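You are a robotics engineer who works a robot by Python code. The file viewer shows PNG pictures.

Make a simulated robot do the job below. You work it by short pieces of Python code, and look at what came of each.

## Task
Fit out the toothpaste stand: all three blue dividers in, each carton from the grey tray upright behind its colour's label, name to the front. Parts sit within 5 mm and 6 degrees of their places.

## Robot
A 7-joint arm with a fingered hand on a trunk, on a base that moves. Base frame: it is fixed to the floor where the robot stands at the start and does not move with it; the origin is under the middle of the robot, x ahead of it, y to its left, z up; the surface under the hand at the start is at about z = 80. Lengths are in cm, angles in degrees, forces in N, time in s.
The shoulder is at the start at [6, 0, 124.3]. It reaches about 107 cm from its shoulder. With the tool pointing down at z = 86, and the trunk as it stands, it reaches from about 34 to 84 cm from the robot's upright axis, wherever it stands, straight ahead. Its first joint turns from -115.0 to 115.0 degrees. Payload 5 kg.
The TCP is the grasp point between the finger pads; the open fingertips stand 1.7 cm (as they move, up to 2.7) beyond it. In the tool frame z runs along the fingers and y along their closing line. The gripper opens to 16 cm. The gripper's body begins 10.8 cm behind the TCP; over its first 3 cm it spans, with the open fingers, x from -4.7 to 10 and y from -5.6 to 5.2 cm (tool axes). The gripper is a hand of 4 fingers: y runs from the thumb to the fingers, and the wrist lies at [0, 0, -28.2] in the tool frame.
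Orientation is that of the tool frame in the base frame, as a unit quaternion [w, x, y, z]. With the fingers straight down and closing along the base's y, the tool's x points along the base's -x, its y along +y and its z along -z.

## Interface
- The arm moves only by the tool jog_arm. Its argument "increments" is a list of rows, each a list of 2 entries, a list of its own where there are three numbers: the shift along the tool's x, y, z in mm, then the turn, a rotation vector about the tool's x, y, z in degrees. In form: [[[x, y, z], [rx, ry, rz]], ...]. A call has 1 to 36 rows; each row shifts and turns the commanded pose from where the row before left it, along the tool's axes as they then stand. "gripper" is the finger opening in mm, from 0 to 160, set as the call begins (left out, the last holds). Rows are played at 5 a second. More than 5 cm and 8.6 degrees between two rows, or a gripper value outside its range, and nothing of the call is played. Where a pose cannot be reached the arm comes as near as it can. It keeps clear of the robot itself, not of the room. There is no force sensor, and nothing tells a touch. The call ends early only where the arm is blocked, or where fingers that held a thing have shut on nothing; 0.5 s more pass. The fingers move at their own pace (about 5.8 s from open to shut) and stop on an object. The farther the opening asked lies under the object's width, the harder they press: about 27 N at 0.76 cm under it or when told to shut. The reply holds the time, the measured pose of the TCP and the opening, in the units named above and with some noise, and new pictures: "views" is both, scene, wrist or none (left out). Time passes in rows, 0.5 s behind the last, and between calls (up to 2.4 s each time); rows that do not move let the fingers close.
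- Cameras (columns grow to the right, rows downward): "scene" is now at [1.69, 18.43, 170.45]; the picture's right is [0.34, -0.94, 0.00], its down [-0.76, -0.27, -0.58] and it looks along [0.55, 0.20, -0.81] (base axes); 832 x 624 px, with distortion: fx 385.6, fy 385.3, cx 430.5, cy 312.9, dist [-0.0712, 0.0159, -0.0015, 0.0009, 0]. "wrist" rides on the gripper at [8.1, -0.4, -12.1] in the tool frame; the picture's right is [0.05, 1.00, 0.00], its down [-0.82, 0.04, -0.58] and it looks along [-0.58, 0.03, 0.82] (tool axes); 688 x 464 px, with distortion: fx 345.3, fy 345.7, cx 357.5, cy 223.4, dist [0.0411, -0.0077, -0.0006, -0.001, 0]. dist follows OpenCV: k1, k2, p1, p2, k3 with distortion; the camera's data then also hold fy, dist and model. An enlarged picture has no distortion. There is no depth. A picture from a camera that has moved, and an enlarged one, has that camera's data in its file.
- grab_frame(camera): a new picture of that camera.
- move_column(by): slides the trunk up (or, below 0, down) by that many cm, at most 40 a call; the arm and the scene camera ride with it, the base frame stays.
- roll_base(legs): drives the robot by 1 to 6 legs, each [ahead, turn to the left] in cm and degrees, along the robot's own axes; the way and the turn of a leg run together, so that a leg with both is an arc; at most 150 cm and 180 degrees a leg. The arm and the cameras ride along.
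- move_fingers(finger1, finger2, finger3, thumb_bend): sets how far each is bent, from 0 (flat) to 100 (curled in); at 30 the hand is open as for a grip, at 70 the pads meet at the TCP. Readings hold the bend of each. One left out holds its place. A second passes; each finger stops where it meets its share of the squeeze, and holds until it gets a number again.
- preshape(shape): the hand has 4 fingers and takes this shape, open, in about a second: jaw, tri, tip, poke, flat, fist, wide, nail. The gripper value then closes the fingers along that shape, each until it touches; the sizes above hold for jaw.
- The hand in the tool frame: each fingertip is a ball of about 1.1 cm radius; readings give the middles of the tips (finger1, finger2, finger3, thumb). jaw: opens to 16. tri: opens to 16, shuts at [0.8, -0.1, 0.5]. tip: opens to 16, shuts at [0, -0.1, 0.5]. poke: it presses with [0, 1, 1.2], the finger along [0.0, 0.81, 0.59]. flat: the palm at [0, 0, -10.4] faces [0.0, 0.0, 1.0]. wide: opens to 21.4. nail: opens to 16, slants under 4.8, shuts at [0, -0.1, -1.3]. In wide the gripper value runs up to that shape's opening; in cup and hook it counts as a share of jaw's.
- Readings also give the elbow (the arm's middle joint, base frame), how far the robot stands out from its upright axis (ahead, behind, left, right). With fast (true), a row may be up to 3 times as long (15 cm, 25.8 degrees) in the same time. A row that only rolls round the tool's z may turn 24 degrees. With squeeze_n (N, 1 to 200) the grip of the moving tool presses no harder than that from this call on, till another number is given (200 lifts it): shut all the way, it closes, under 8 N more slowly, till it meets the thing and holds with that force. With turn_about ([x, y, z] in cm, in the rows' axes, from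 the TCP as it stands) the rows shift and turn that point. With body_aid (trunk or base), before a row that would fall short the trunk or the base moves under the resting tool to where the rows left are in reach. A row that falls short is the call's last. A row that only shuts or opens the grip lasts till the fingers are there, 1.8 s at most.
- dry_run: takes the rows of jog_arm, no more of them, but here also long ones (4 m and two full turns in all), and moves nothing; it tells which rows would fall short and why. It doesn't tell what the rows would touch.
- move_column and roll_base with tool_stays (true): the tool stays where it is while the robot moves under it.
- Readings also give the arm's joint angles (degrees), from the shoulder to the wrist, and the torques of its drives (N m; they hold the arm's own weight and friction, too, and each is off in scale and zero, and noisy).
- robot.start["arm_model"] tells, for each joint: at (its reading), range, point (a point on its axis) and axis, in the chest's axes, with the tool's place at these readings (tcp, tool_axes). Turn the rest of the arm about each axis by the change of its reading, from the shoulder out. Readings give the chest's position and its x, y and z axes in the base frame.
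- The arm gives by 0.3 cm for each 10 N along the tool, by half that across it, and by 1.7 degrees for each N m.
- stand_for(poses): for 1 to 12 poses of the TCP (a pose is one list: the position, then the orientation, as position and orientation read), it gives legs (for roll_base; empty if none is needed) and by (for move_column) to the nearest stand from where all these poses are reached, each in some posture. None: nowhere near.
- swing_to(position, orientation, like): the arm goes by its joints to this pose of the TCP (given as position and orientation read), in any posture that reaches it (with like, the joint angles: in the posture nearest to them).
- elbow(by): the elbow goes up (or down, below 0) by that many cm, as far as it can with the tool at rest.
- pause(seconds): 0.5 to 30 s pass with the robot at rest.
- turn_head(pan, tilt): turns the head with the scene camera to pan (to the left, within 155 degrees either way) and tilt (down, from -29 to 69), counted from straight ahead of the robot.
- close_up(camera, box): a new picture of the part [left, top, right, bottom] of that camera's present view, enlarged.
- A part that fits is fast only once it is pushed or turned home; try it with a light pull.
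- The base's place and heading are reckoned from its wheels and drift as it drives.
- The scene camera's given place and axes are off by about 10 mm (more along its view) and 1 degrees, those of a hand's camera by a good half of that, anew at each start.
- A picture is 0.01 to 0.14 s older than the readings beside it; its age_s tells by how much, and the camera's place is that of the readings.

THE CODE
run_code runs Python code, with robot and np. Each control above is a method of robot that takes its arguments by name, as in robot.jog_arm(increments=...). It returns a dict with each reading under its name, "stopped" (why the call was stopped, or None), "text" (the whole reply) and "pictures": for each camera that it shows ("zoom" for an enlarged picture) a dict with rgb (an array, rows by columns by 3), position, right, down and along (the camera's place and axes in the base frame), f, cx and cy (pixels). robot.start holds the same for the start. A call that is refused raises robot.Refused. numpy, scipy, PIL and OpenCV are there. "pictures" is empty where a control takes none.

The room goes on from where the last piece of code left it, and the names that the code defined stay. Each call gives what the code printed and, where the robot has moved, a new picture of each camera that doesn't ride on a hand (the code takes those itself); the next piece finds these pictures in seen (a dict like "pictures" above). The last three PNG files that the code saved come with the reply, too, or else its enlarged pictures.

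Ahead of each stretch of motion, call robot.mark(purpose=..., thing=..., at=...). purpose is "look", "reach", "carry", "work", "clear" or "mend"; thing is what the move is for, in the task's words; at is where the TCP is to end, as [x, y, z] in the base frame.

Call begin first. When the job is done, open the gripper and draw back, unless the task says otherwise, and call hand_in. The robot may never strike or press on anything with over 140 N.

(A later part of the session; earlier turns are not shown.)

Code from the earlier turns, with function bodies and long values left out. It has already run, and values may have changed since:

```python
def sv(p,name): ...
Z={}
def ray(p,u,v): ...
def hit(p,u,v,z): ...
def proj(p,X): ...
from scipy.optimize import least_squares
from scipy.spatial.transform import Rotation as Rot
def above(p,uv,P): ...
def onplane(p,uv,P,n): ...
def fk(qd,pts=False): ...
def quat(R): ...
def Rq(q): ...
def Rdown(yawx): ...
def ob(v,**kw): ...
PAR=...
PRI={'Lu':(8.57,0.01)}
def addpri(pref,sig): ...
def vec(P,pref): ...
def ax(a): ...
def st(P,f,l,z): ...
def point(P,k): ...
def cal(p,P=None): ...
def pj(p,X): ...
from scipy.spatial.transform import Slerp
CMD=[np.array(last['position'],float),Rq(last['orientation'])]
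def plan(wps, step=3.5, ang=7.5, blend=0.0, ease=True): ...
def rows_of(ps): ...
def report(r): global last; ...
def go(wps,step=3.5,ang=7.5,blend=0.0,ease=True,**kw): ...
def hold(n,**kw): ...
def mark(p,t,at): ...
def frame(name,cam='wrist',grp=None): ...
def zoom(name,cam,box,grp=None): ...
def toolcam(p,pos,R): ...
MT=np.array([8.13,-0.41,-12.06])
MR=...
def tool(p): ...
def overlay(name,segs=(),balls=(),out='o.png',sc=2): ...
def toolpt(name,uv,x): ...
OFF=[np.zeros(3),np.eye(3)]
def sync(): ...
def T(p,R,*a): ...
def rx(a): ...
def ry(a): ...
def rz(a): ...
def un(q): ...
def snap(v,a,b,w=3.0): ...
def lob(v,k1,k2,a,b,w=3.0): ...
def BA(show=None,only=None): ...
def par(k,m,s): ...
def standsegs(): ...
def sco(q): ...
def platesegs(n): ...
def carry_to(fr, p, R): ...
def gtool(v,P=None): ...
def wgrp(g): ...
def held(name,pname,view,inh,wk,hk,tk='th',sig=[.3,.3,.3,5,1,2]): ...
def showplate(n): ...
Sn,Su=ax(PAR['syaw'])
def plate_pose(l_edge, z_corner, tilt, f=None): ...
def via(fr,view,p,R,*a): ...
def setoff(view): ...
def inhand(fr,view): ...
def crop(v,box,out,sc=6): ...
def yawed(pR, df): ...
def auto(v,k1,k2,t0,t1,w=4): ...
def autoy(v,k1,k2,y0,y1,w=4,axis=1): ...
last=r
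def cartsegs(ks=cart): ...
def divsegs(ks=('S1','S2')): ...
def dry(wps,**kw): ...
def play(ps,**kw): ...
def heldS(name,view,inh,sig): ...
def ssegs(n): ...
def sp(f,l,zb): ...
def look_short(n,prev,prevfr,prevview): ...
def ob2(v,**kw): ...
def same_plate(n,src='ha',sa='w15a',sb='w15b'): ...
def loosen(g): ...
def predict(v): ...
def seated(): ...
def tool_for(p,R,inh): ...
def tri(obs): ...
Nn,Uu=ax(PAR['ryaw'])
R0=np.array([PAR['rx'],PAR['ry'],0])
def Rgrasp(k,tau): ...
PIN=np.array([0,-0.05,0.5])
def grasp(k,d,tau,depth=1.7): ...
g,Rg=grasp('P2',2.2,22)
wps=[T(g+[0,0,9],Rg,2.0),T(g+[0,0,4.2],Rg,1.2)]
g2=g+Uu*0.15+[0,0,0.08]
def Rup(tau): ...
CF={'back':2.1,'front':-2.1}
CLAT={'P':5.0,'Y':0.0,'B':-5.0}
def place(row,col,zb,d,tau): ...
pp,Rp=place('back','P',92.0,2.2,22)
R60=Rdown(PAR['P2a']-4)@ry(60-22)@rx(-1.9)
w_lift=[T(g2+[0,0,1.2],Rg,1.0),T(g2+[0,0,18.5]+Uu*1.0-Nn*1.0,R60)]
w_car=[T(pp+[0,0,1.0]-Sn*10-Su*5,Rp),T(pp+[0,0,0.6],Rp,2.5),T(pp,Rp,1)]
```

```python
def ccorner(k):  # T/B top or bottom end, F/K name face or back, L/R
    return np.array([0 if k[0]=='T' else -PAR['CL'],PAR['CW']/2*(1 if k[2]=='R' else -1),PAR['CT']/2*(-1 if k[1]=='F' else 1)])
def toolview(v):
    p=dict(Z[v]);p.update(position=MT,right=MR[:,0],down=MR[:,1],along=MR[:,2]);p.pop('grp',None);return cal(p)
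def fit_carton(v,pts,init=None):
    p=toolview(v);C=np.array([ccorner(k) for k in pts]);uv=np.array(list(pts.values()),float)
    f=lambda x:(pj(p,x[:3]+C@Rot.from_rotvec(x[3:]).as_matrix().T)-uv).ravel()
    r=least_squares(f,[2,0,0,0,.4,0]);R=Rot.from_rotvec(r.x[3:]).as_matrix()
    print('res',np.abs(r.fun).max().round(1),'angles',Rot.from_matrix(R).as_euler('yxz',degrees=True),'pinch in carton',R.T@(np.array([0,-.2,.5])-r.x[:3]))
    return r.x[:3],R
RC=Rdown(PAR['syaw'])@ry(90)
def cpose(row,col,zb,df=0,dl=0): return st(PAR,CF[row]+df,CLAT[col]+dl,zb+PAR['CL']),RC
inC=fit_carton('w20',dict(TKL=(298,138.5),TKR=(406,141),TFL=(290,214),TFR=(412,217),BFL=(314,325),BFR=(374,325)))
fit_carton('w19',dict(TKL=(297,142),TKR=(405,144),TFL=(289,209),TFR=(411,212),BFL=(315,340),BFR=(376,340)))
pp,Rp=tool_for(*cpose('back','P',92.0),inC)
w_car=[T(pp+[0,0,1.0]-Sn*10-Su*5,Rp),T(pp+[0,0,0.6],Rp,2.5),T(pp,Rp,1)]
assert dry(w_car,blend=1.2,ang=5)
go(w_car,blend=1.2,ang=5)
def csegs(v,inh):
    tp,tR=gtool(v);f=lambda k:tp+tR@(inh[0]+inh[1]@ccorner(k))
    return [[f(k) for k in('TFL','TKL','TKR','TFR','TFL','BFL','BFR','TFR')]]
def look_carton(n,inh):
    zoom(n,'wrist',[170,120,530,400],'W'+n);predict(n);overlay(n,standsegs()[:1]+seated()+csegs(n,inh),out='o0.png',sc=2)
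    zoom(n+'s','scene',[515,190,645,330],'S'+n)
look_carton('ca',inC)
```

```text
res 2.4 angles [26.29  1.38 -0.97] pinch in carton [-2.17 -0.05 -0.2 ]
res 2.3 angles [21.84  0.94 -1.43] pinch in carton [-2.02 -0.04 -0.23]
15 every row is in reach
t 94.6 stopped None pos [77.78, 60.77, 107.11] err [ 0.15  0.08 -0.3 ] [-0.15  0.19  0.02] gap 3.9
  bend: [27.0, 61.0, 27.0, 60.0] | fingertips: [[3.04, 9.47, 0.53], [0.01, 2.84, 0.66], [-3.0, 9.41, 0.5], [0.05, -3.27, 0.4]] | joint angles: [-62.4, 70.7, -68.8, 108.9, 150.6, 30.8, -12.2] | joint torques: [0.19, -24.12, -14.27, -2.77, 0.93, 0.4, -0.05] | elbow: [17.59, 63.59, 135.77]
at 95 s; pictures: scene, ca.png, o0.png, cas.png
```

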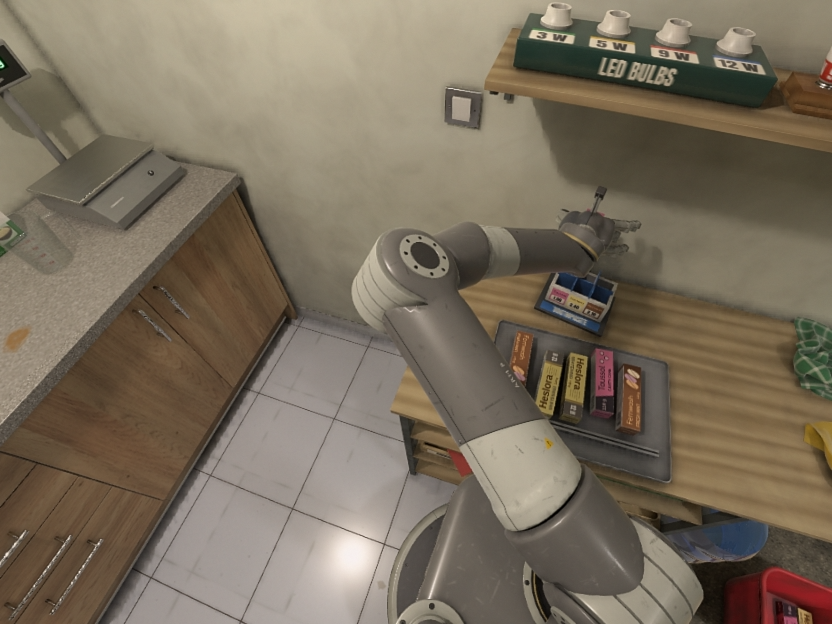

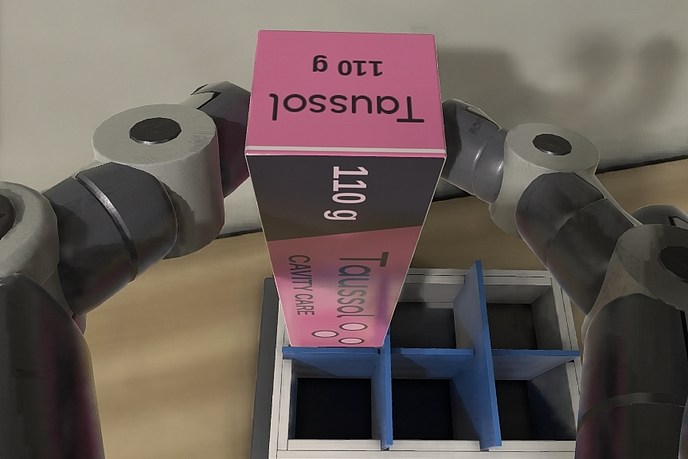

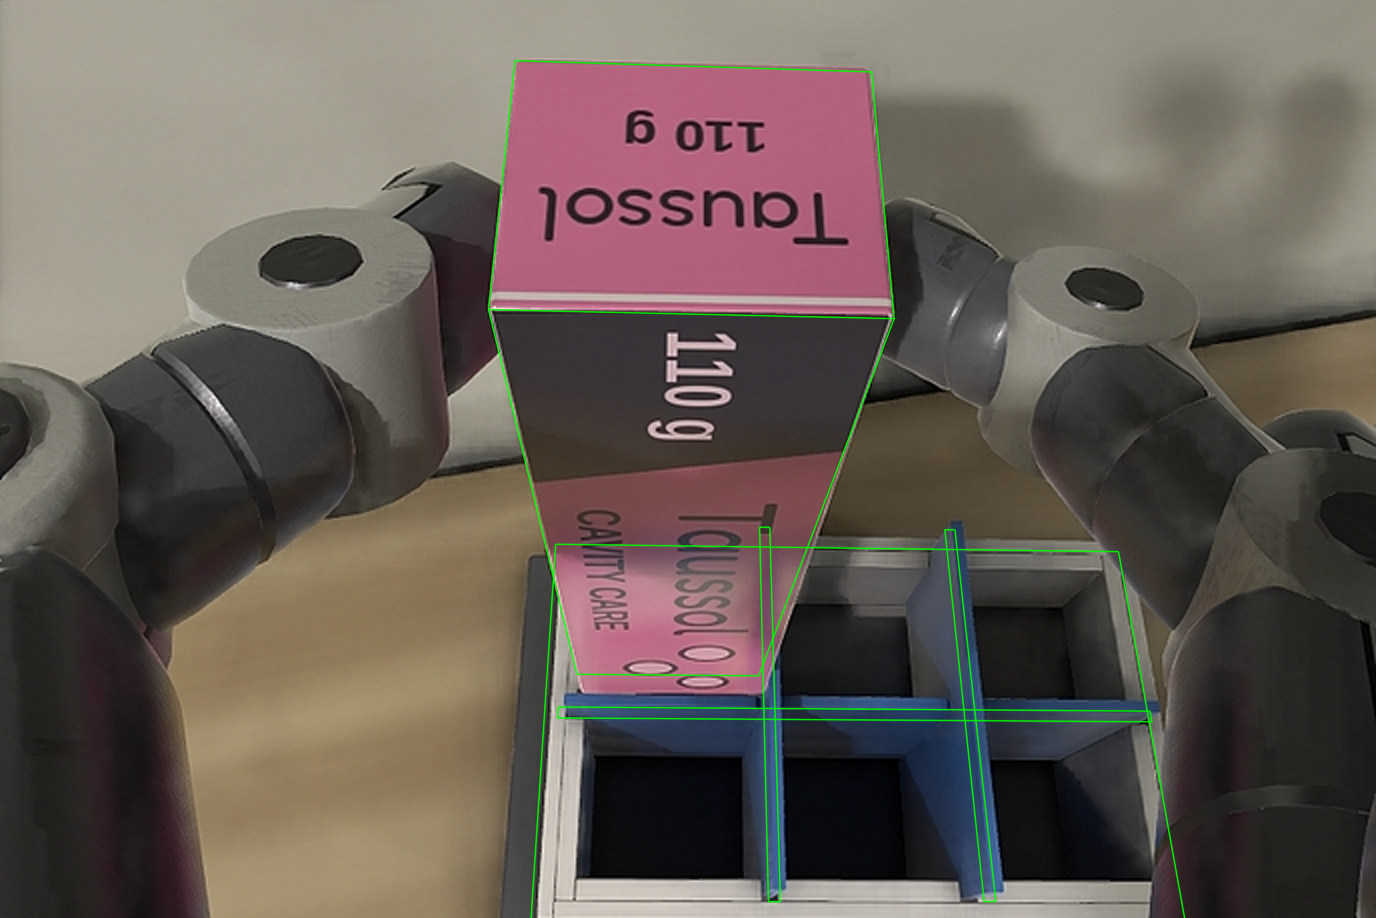

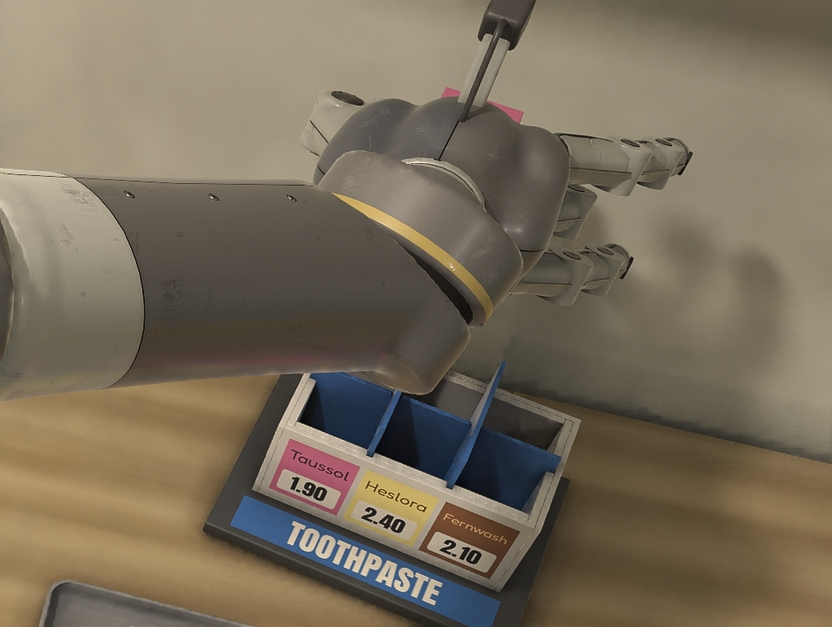

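```python
def h2(d): return {k:(x/2-.25,y/2-.25) for k,(x,y) in d.items()}
pts=h2(dict(TKL=(517,59),TKR=(869,68),TFL=(490,309),TFR=(893,315),BFL=(582,693),BFR=(764,694)))
for ct in(3.3,3.4,3.5,3.6): PAR['CT']=ct;print(ct,end=' ');fit_carton('ca',pts)
PAR['CT']=3.5
def spoint(k):
    zl=PAR['szb']+PAR['LH'];zs=PAR['szb']+PAR['SH']-0.05
    if k in('LL','LR'): return st(PAR,0,PAR['LW']/2*(1 if k=='LL' else -1),zl)
    if k[0]=='D': return st(PAR,PAR['SWd']/2*(1 if k[2]=='B' else -1),PAR['gp']/2*(1 if k[1]=='1' else -1),zs)
    return point(PAR,k)
def fit_stand(v,pts):
    g=Z[v]['grp'];keys=[g+str(i) for i in range(6)];X=np.array([spoint(k) for k in pts]);uv=np.array(list(pts.values()),float)
    def f(x):
        P=dict(PAR);P.update(zip(keys,x));return np.r_[(pj(cal(Z[v],P),X)-uv).ravel(),[(P[k]-PRI[k][0])/(1.4*PRI[k][1]) for k in keys]]
    r=least_squares(f,[PAR[k] for k in keys]);PAR.update(zip(keys,r.x));print('stand res',r.fun[:-6].round(1));setoff(v)
def where(v,inh,row,col):
    tp,tR=gtool(v)
    for nm,x in(('top',0),('bottom',-PAR['CL'])): print(nm,sco(tp+tR@(inh[0]+inh[1]@[x,0,0]))-[CF[row],CLAT[col],0])
    print('turn',np.degrees(Rot.from_matrix(RC.T@tR@inh[1]).as_rotvec()))
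inC=fit_carton('ca',pts)
fit_stand('ca',h2(dict(BR=(1124,541),LL=(566,701),LR=(1158,707),D2B=(956.5,521),D2F=(995.5,889),D1F=(779.5,888))))
where('ca',inC,'back','P')
```

```text
3.3 res 4.1 angles [24.94  1.31 -1.43] pinch in carton [-2.36 -0.07 -0.01]
3.4 res 2.8 angles [24.87  1.3  -1.42] pinch in carton [-2.28 -0.07 -0.09]
3.5 res 1.5 angles [24.8   1.28 -1.41] pinch in carton [-2.19 -0.07 -0.16]
3.6 res 0.4 angles [24.72  1.27 -1.41] pinch in carton [-2.09 -0.07 -0.24]
res 1.5 angles [24.8   1.28 -1.41] pinch in carton [-2.19 -0.07 -0.16]
stand res [ 0.2  0.6 -0.6 -0.1 -0.5 -0.5 -0.3 -0.4  0.1  0.2  0.7  0.5]
off [-0.41  0.16 -0.24] [0.04 0.25 0.1 ]
top [-0.16  0.15 21.18]
bottom [-0.68  0.04  3.97]
turn [ 0.21 -1.74 -0.35]
at 95 s; pictures: none, as the robot has not moved
```

```python
PAR['CT']=3.6
inC=fit_carton('ca',pts);where('ca',inC,'back','P')
def cw(row,col,inh,zb,df,dl,v): return T(*tool_for(*cpose(row,col,zb,df,dl),inh),v)
wps=[cw('back','P',inC,91.3,.25,.2,.5),cw('back','P',inC,89.0,.25,0.05,.7),cw('back','P',inC,88.35,-.03,-.03,.3)]
assert dry(wps+[cw('back','P',inC,84.5,0,0,.6)])
go(wps)
look_carton('cb',inC)
```

```text
res 0.4 angles [24.72  1.27 -1.41] pinch in carton [-2.09 -0.07 -0.24]
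top [-0.08  0.15 21.08]
bottom [-0.63  0.04  3.88]
turn [ 0.19 -1.83 -0.35]
16 every row is in reach
t 96.6 stopped None pos [77.75, 60.71, 103.63] err [-0.03  0.16 -0.28] [-0.2  -0.11 -0.16] gap 3.9
  bend: [27.0, 61.0, 27.0, 60.0] | fingertips: [[3.04, 9.47, 0.53], [0.01, 2.84, 0.66], [-3.0, 9.41, 0.5], [0.05, -3.27, 0.4]] | joint angles: [-65.4, 85.4, -74.2, 108.3, 151.1, 35.9, 0.2] | joint torques: [0.61, -24.13, -15.49, 0.3, 1.07, -0.15, -0.02] | elbow: [16.24, 65.9, 126.61]
at 97 s; pictures: scene, cb.png, o0.png, cbs.png
```

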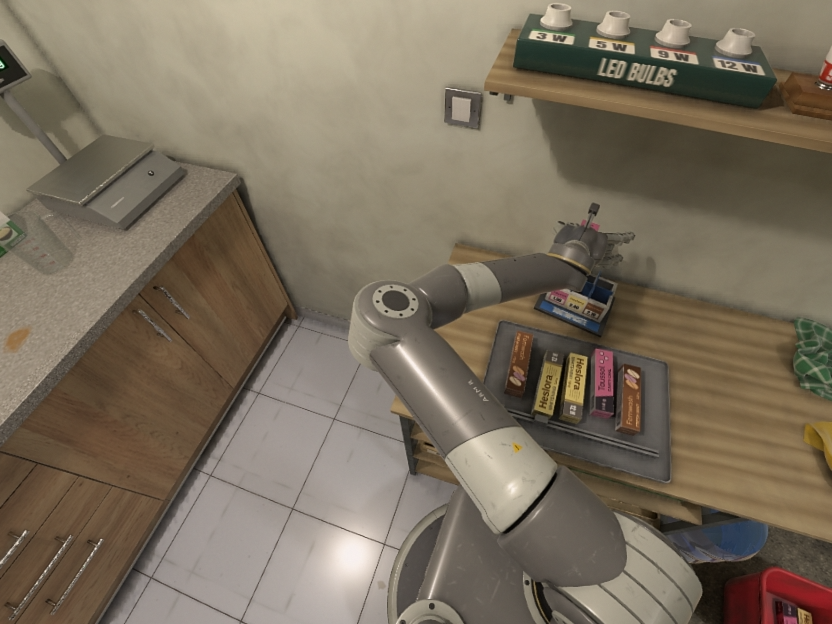

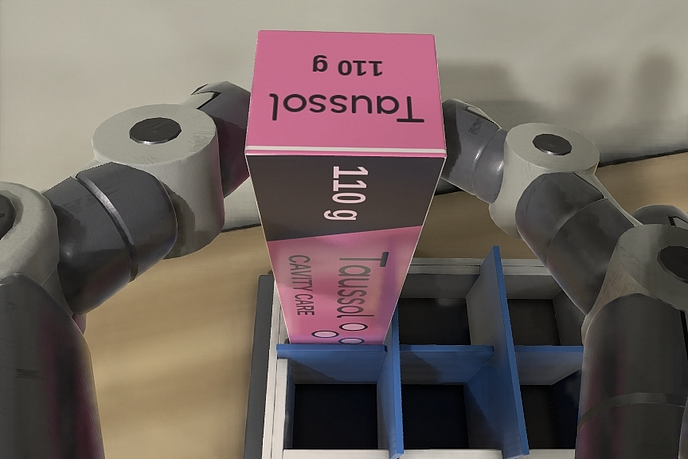

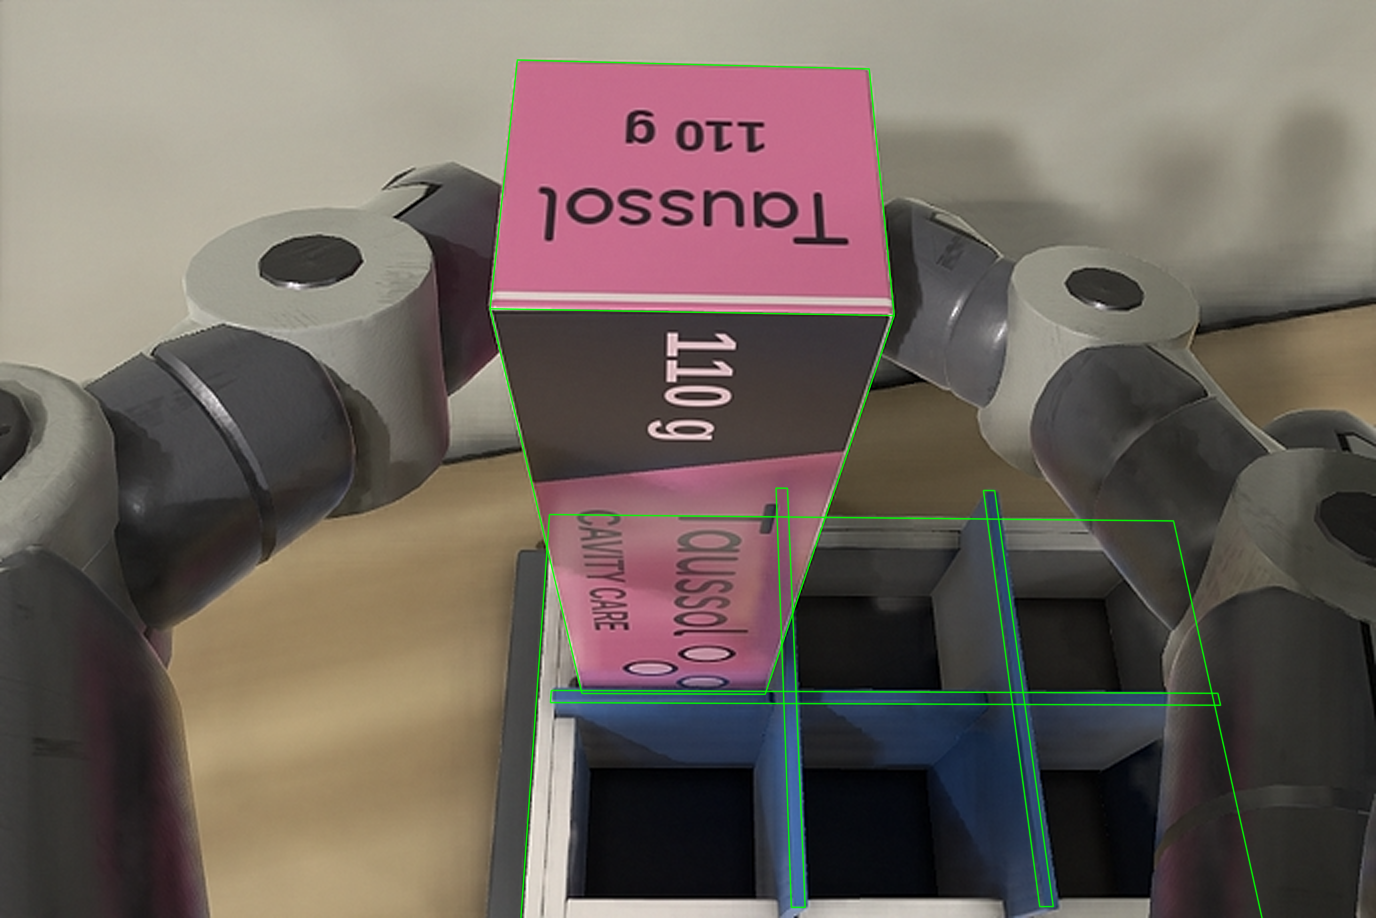

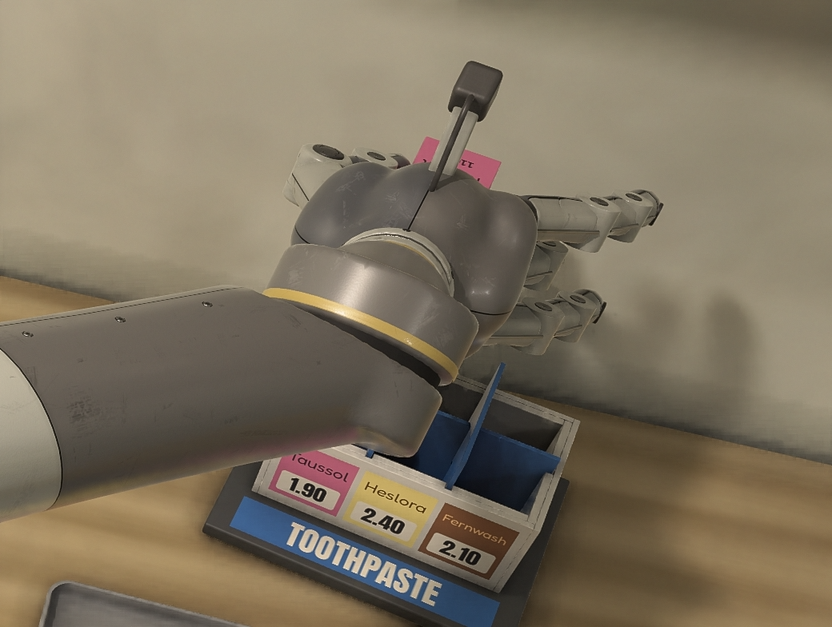

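```python
ZF={'back':PAR['szb']+PAR['SH']-PAR['SH2'],'front':PAR['szb']};print(ZF)
go([cw('back','P',inC,87.4,-.03,-.03,.35),cw('back','P',inC,85.2,0,0,.7),cw('back','P',inC,ZF['back']+0.03,0,0,.3)])
look_carton('cc',inC)
```

```text
{'back': 84.49679815641143, 'front': 81.22770464741485}
t 99.0 stopped None pos [77.75, 60.64, 99.79] err [-0.05  0.05 -0.3 ] [-0.2  -0.11 -0.16] gap 3.9
  bend: [27.0, 61.0, 27.0, 60.0] | fingertips: [[3.04, 9.47, 0.53], [0.01, 2.84, 0.66], [-3.0, 9.41, 0.5], [0.05, -3.27, 0.4]] | joint angles: [-65.9, 93.1, -74.5, 106.7, 154.0, 36.8, 4.6] | joint torques: [0.86, -24.03, -15.78, 1.5, 1.03, -0.29, -0.04] | elbow: [15.63, 65.61, 121.23]
at 99 s; pictures: scene, cc.png, o0.png, ccs.png
```

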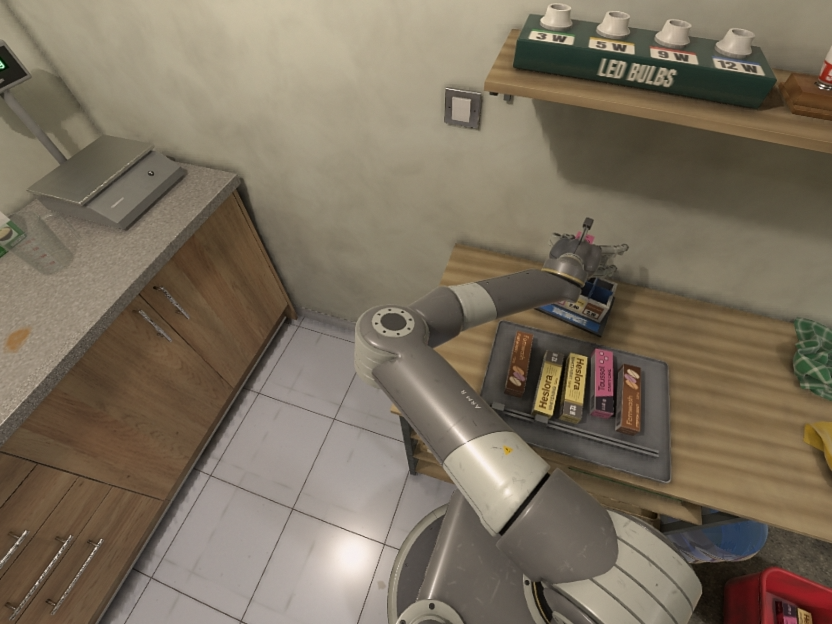

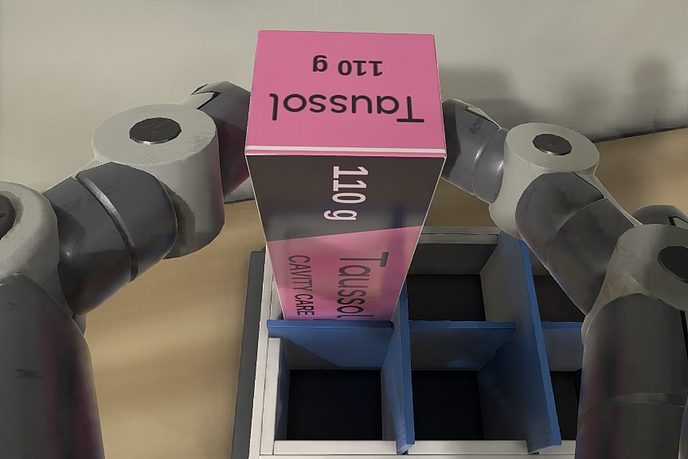

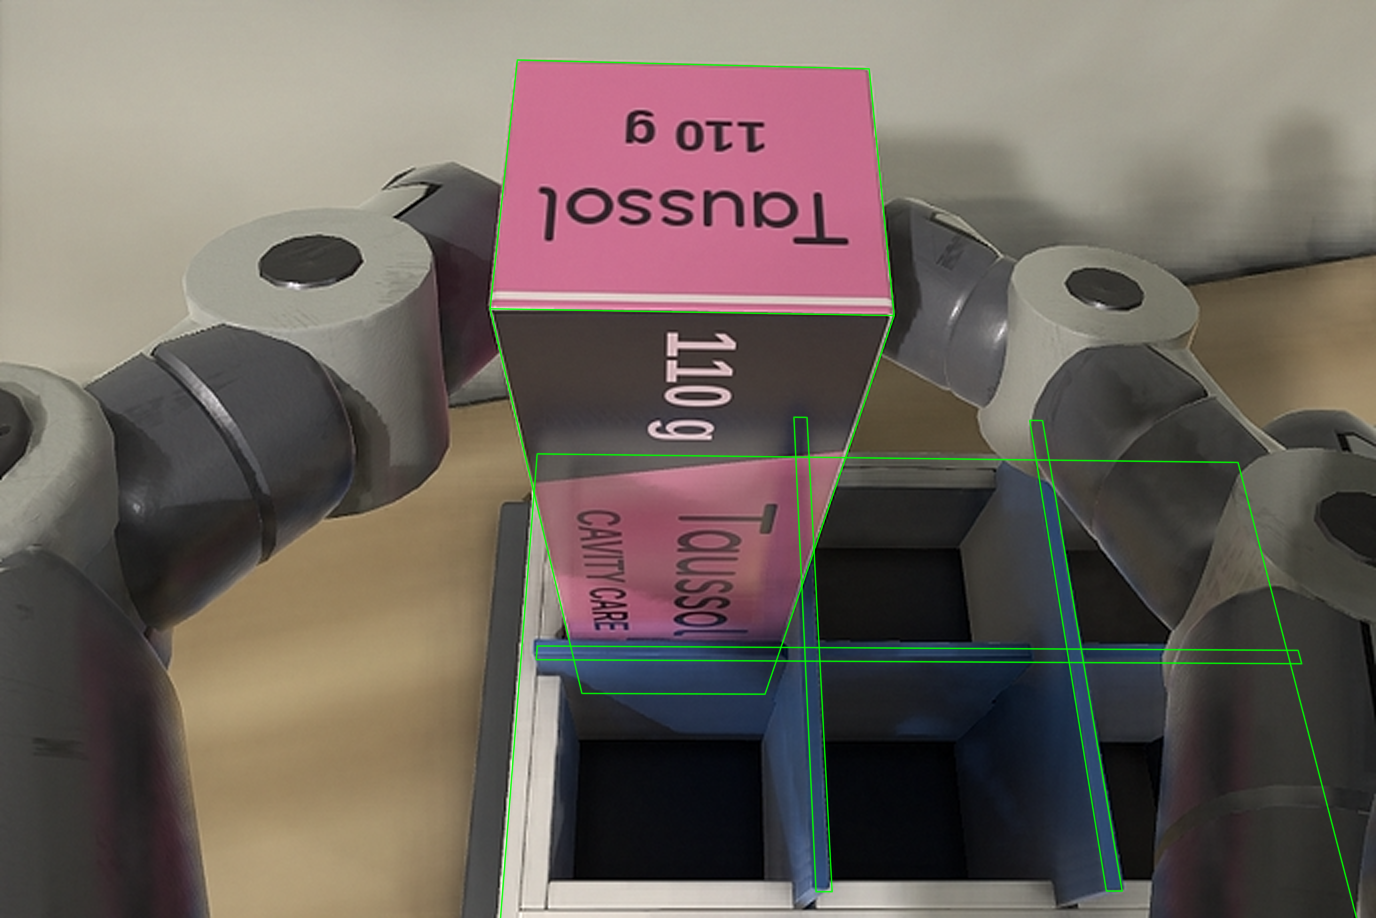

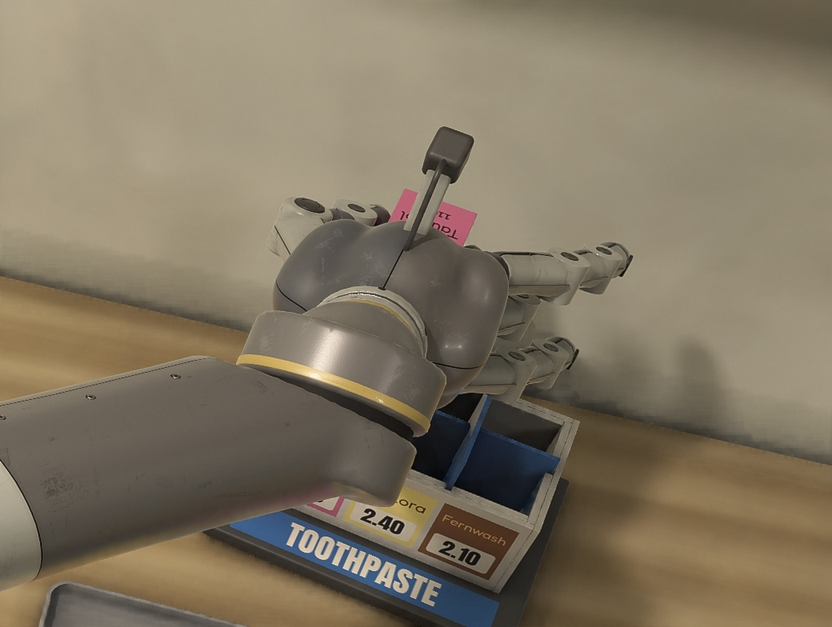

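```python
STOOD=[('back','P')];LYING=['B1','Y1','Y2','P1','B2']
def boxes(skip=()):
    B={'stand':(st(PAR,0,0,84.5),Rdown(PAR['syaw']),np.array([PAR['SD']/2,PAR['SW']/2,3.45])),'div':(st(PAR,0,0,88),Rdown(PAR['syaw']),np.array([4.5,2.65,2.95]))}
    for row,col in STOOD: B[row+col]=(st(PAR,CF[row],CLAT[col],ZF[row]+PAR['CL']/2),Rdown(PAR['syaw']),np.array([1.8,2.18,8.6]))
    for k in LYING: B[k]=((point(PAR,k+'_fl')+point(PAR,k+'_nrb'))/2,Rdown(PAR[k+'a']),np.array([8.6,2.18,1.8]))
    B['shelf']=(R0+Nn*43.5+[0,0,150],Rdown(PAR['ryaw']),np.array([15,100,10]))
    return {k:v for k,v in B.items() if k not in skip}
def handpts(gap,spare):
    S={};h=gap/2
    def chain(n,pts,r):
        pts=np.array(pts,float);S[n]=np.array([np.r_[a+(b-a)*t,r] for a,b in zip(pts,pts[1:]) for t in np.linspace(0,1,5)])
    chain('f2',[(0,h+1.1,.62),(0,h+2.7,-1.2),(0,h+4.1,-4.8),(0,4.3,-10)],1.15)
    chain('th',[(0,-h-1.3,.38),(0,-h-2.5,-1.5),(0,-h-4.7,-5),(0,-4.3,-10)],1.35)
    for n,x in(('f1',3),('f3',-3)): chain(n,[(x,12.55,-1.45),(x,4.3,-10)] if spare=='flat' else [(x,9.45,.5),(x,9.3,-1.9),(x,7.9,-5.6),(x,4.3,-10)],1.15)
    S['body']=np.array([(x,y,z,2.5) for x in(-2.5,2.5) for y in(-3.1,0,3.1) for z in(-13.3,-16)]+[(0,0,-21,4.5),(0,0,-28.2,7.5)])
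    S['cam']=np.array([(9,y,z,1) for y in(-1.3,.7) for z in(-11.6,-13,-14.5)])
    return S
def clearance(ps,gap,spare,skip=(),inh=None,lim=1.5):
    S=handpts(gap,spare);out={}
    if inh: S['carton']=np.array([np.r_[inh[0]+inh[1]@[x,y,z],0] for x in np.linspace(-17.2,0,9) for y in(-2.18,0,2.18) for z in(-1.8,0,1.8)])
    for i,(p,R) in enumerate(ps):
        for n,s in S.items():
            X=p+OFF[0]+s[:,:3]@(OFF[1]@R).T
            for b,(c,Q,hs) in boxes(skip).items():
                d=np.abs((X-c)@Q)-hs;d=(np.linalg.norm(np.maximum(d,0),axis=1)+np.minimum(d.max(1),0)-s[:,3]).min()
                if d<min(lim,out.get((n,b),(9,))[0]): out[(n,b)]=(round(float(d),2),i)
    print('close:',out,'of',len(ps));return min([v[0] for v in out.values()]+[lim])
OFFS=[OFF[0].copy(),OFF[1].copy()];OFFT=[np.array([-0.2,0.08,-0.18]),np.eye(3)]
def use(o): OFF[0],OFF[1]=o[0].copy(),o[1].copy()
c=CMD[0].copy();use(OFFT)
g,Rg=grasp('B2',2.0,20);nB,uB=ax(PAR['B2a'])
Rg1=rz(-2)@Rg;Rg2=rz(-6)@Rg
a0=g-uB*0.15      # thumb ball over the middle of the gap at 50 mm opening
a1=g-uB*1.35
wps=[(c-Sn*6+[0,0,1.5],None,2),T(a0+[0,0,9],Rg1),T(a0+[0,0,4.0],Rg1,1.5)]
w_dn=[T(a0+[0,0,2.1],Rg1,1.0),T(a1,Rg2,0.6)]
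print(dry(wps+w_dn,blend=1.2,ang=6));clearance(plan(wps,blend=1.2,ang=6),5.0,'flat',skip=['backP']);clearance(plan(wps+w_dn)[-9:],5.0,'flat',lim=1)
```

```text
30 every row is in reach
True
close: {('th', 'P1'): (1.41, 23), ('th', 'B2'): (1.35, 23)} of 24
close: {('th', 'P1'): (0.03, 8), ('th', 'B2'): (-1.13, 8), ('f2', 'B2'): (0.6, 3)} of 9
at 99 s; pictures: scene
```

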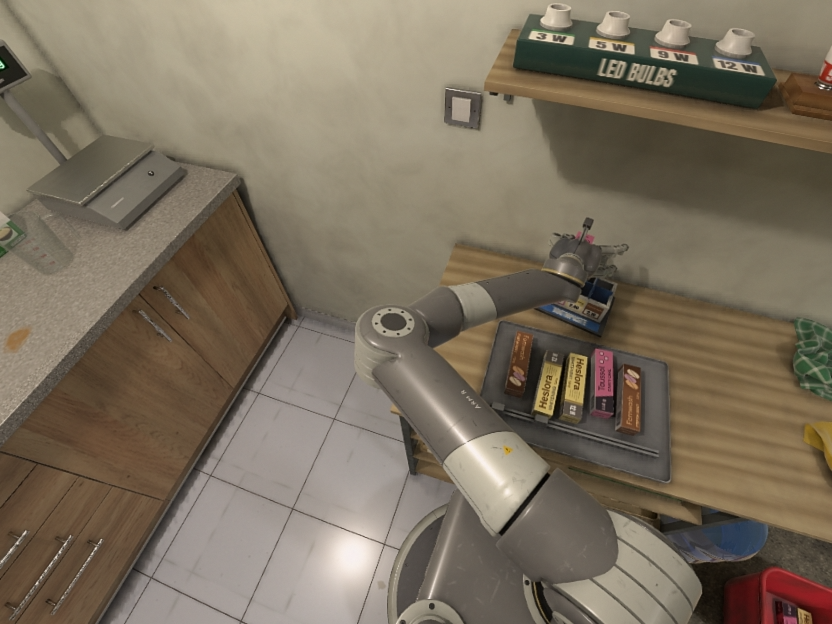

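```python
a0=g-uB*0.25;a1=g-uB*1.45
wps=[(c-Sn*6+[0,0,1.5],None,2),T(a0+[0,0,9],Rg1),T(a0+[0,0,4.0],Rg1,1.5)]
mark('clear','pink Taussol carton',c-Sn*6+[0,0,1.5])
hold(1,gripper=52)
zoom('cd','wrist',[170,120,530,400],'Wcd')
assert last['finger_gap']>4.9
mark('reach','brown Fernwash carton',a1)
go(wps,blend=1.2,ang=6)
zoom('w21','wrist',[130,60,530,340],'W21');predict('w21');overlay('w21',cartsegs(LYING),out='o0.png',sc=1);zoom('s21','scene',[515,190,645,330],'S21')
print(np.array([un(CMD[0]+OFF[0]+CMD[1]@np.array(t)) for t in last['fingertips']]))
```

```text
t 100.5 stopped None pos [77.73, 60.62, 99.83] err [-0.07  0.03 -0.26] [-0.2  -0.11 -0.16] gap 5.29
  bend: [3.0, 57.0, 1.0, 56.0] | fingertips: [[3.09, 12.23, -1.4], [-0.01, 3.7, 0.74], [-2.91, 12.38, -1.4], [0.05, -3.95, 0.41]] | joint angles: [-66.0, 93.1, -74.5, 106.7, 154.0, 36.8, 4.6] | joint torques: [0.76, -23.71, -14.72, 2.32, 0.7, -0.12, -0.02] | elbow: [15.63, 65.61, 121.23]
t 105.8 stopped None pos [64.3, 32.53, 86.48] err [-0.03  0.15 -0.14] [-0.31  0.13 -0.17] gap 5.25
  bend: [2.0, 57.0, 2.0, 56.0] | fingertips: [[3.04, 12.49, -1.55], [-0.01, 3.64, 0.65], [-2.99, 12.25, -1.28], [0.05, -3.95, 0.41]] | joint angles: [-21.5, 78.2, -58.2, 80.1, 27.4, 88.1, 19.8] | joint torques: [1.02, -28.64, -10.44, -3.61, -0.61, -0.12, 0.15] | elbow: [40.63, 50.91, 130.34]
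[[-5.5  21.94 87.24]
 [ 3.42 18.6  85.94]
 [-5.03 16.19 89.04]
 [11.   18.97 85.91]]
at 106 s; pictures: scene, w21.png, o0.png, s21.png
```

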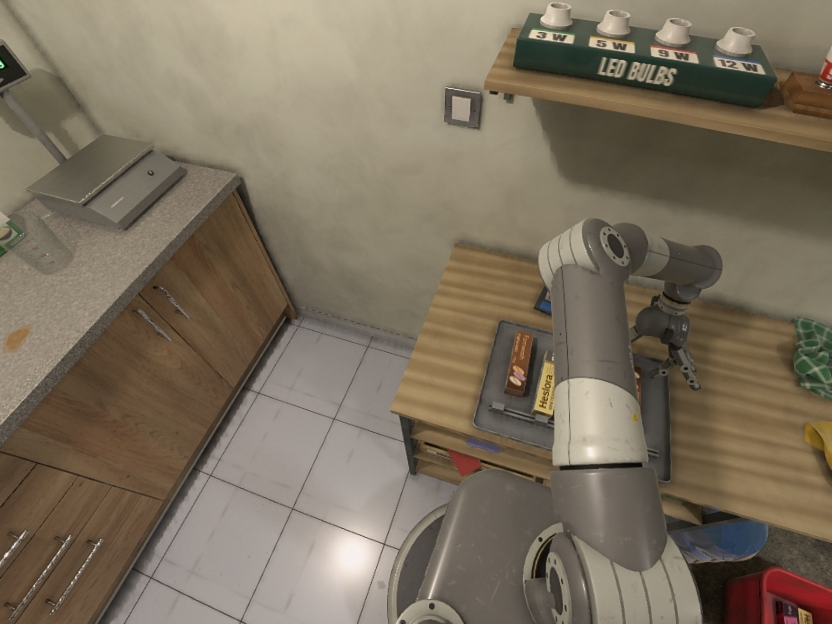

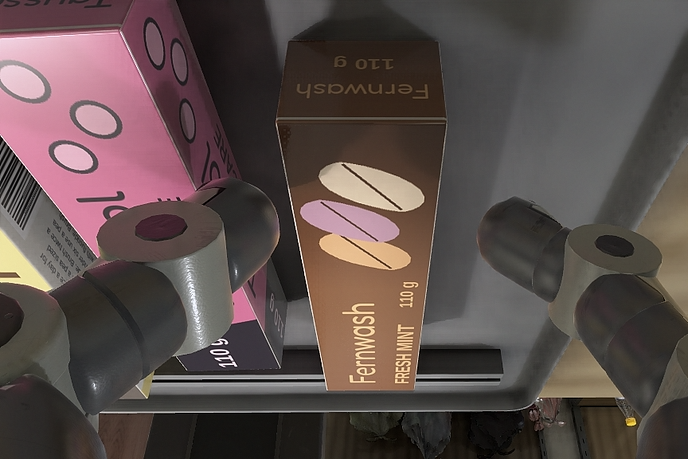

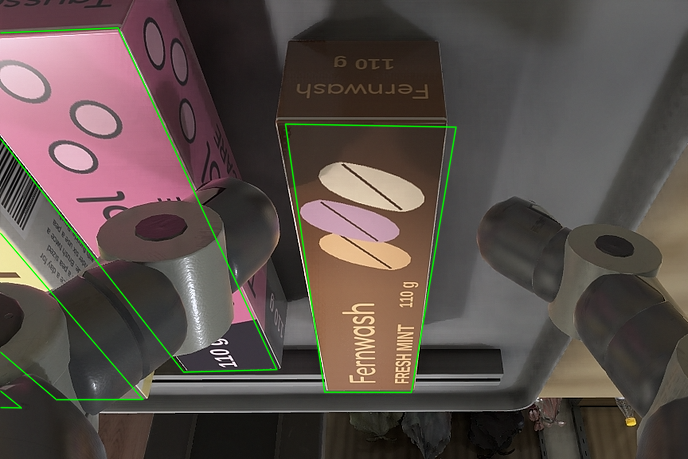

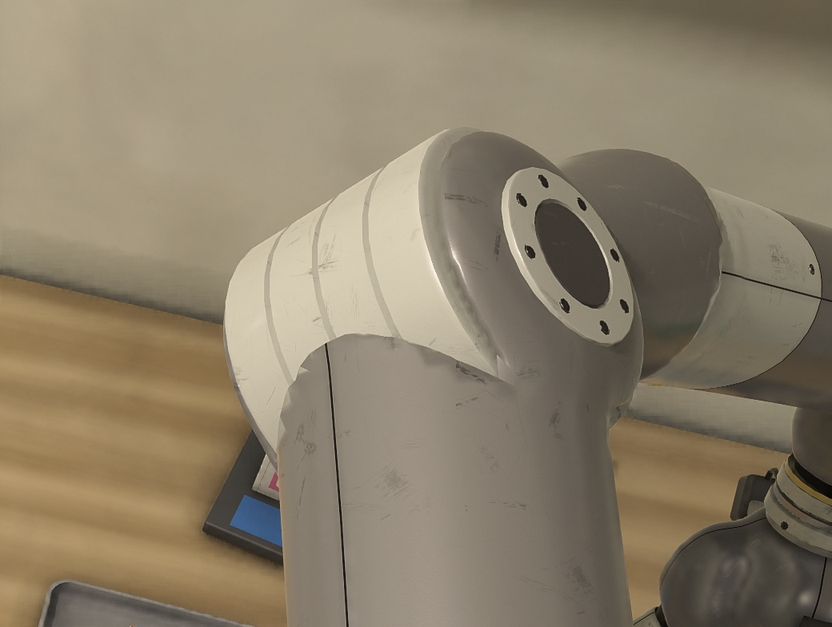

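```python
a0=a0+uB*0.15
go([T(a0+[0,0,2.1],Rg1,0.9),T(a1,Rg2,0.6)])
def look_pick(n):
    zoom(n,'wrist',[130,90,530,370],'W'+n);predict(n);overlay(n,cartsegs(LYING),out='o0.png',sc=2)
look_pick('pa')
```

```text
t 107.9 stopped None pos [64.79, 31.32, 82.55] err [-0.03  0.04 -0.07] [ 0.09  0.13 -0.03] gap 5.25
  bend: [2.0, 57.0, 2.0, 56.0] | fingertips: [[3.04, 12.49, -1.55], [-0.01, 3.64, 0.65], [-2.99, 12.25, -1.28], [0.05, -3.95, 0.41]] | joint angles: [-18.6, 83.1, -57.8, 76.5, 31.4, 88.1, 22.2] | joint torques: [0.94, -29.21, -10.12, -2.56, -0.66, -0.22, 0.02] | elbow: [41.79, 49.82, 126.97]
at 108 s; pictures: scene, pa.png, o0.png
```

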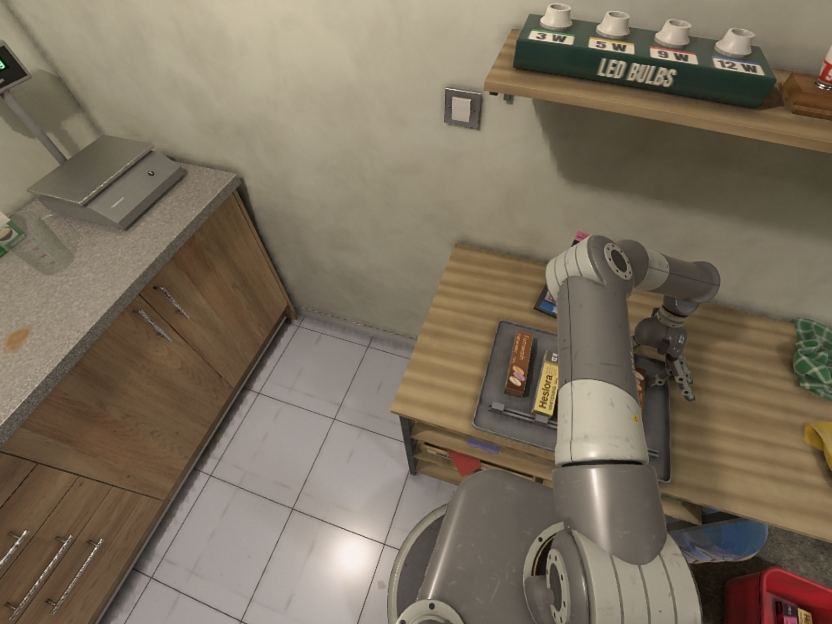

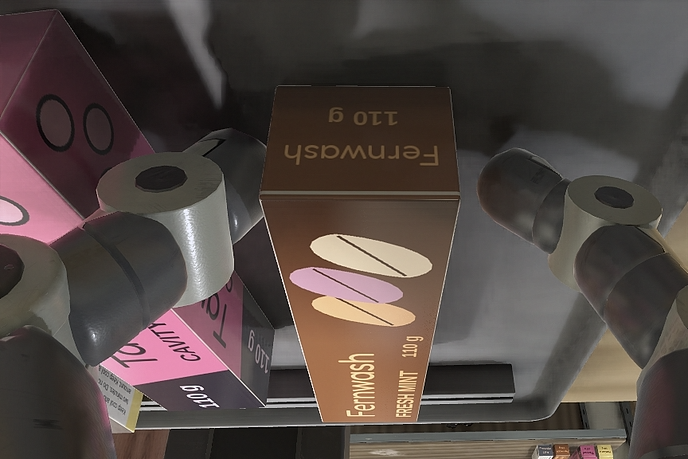

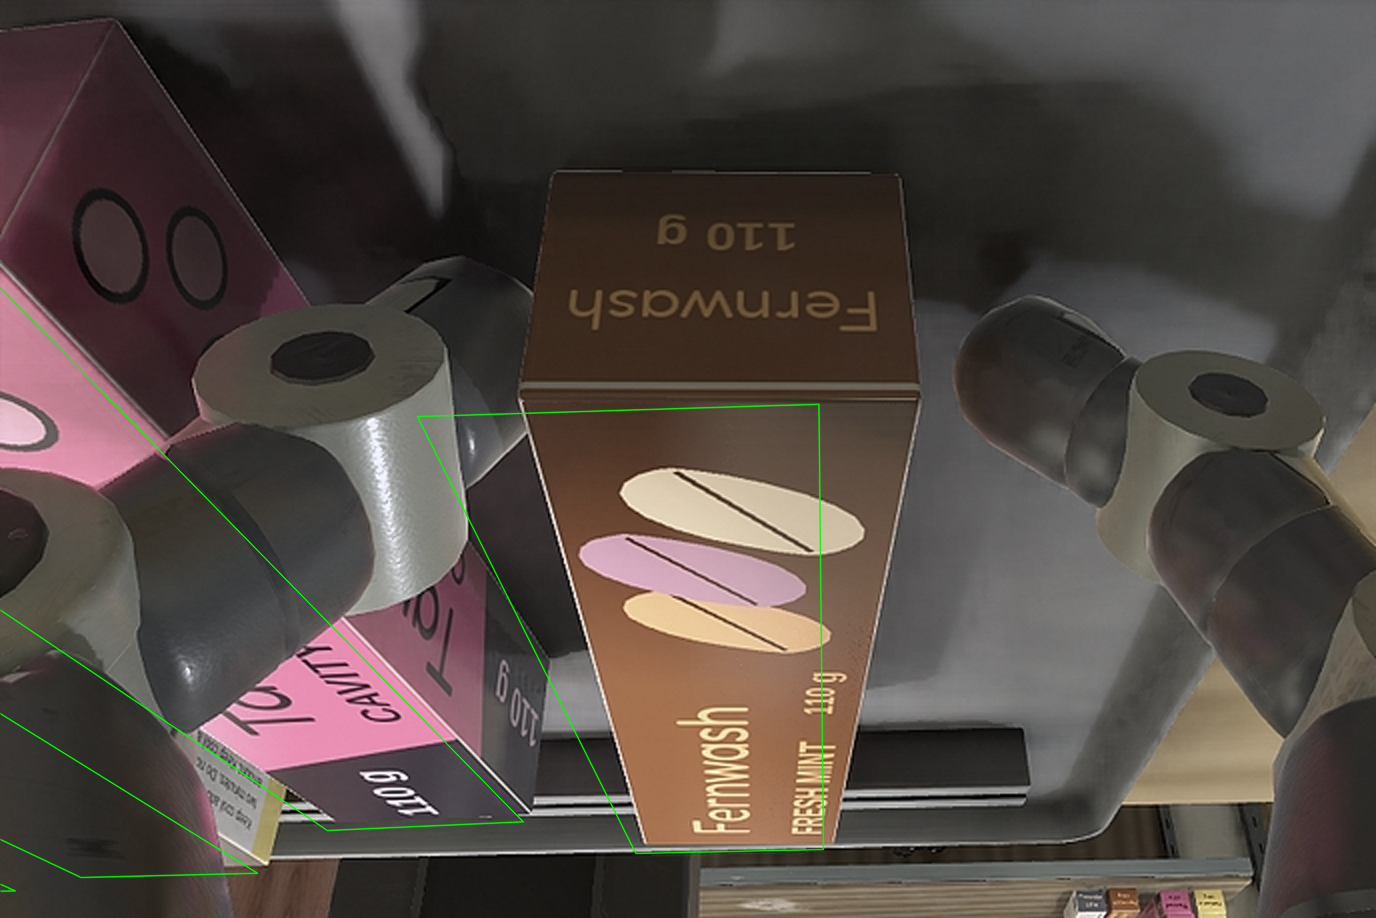

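```python
in0=fit_carton('pa',h2(dict(TKL=(552,172),TKR=(900,174),TFL=(520,398),TFR=(920,398),BFL=(644,843),BFR=(837,843))))
def expect(in0,sag=3.0):
    e=Rot.from_matrix(in0[1]).as_euler('yxz',degrees=True);R=Rot.from_euler('yxz',[e[0]+sag,1.3,e[2]*0.5-0.6],degrees=True).as_matrix()
    pin=np.array([0,-.15,.5]);pc=in0[1].T@(pin-in0[0]);pc[1]=0;return pin-R@pc,R
def carry(row,col,inh,side=0):
    p0=CMD[0]+OFF[0];Ra=OFF[1]@CMD[1];pp,Rp=tool_for(*cpose(row,col,92.0),inh)
    R60=Slerp([0,1],Rot.from_matrix([Ra,Rp]))(0.66).as_matrix()
    w=[T(p0+[0,0,1.2],Ra,1.0),T(p0+[0,0,18.5]-Nn*1.0,R60)];use(OFFS)
    return w+[T(pp+[0,0,1.0]-Sn*10+Su*side,Rp),T(pp+[0,0,0.6],Rp,2.5),T(pp,Rp,1)],pp
inC=expect(in0)
hold(1,gripper=33,squeeze_n=22)
assert 3.6<last['finger_gap']<4.5
LYING.remove('B2')
wps,pp=carry('back','B',inC,-2)
assert dry(wps,blend=1.2,ang=5) and clearance(plan(wps,blend=1.2,ang=5)[4:],4.3,'bent',inh=inC)>0.4
mark('carry','brown Fernwash carton',pp-[0,0,7.5])
go(wps,blend=1.2,ang=5)
look_carton('ce',inC)
```

```text
res 1.5 angles [20.19  0.6  -2.91] pinch in carton [-1.93  0.26 -0.23]
t 109.2 stopped None pos [64.79, 31.3, 82.56] err [-0.03  0.02 -0.06] [ 0.09  0.13 -0.03] gap 3.95
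  bend: [14.0, 61.0, 16.0, 60.0] | fingertips: [[3.02, 11.09, -0.38], [0.0, 2.97, 0.52], [-3.0, 10.72, -0.08], [0.01, -3.22, 0.43]] | joint angles: [-18.6, 83.1, -57.8, 76.5, 31.4, 88.1, 22.1] | joint torques: [1.03, -29.36, -10.52, -2.77, -0.61, 0.01, 0.13] | elbow: [41.79, 49.82, 126.97]
26 every row is in reach
close: {('carton', 'div'): (1.07, 21)} of 22
t 114.7 stopped None pos [80.07, 50.9, 107.29] err [ 0.09  0.1  -0.42] [-0.22  0.11 -0.21] gap 3.94
  bend: [27.0, 61.0, 27.0, 60.0] | fingertips: [[3.02, 9.5, 0.48], [0.03, 2.96, 0.58], [-3.0, 9.49, 0.51], [0.05, -3.17, 0.31]] | joint angles: [-52.4, 67.4, -65.4, 114.8, 155.7, 45.6, -31.4] | joint torques: [0.37, -23.79, -13.76, -3.01, 1.24, 0.99, -0.12] | elbow: [23.54, 61.44, 137.83]
at 115 s; pictures: scene, ce.png, o0.png, ces.png
```

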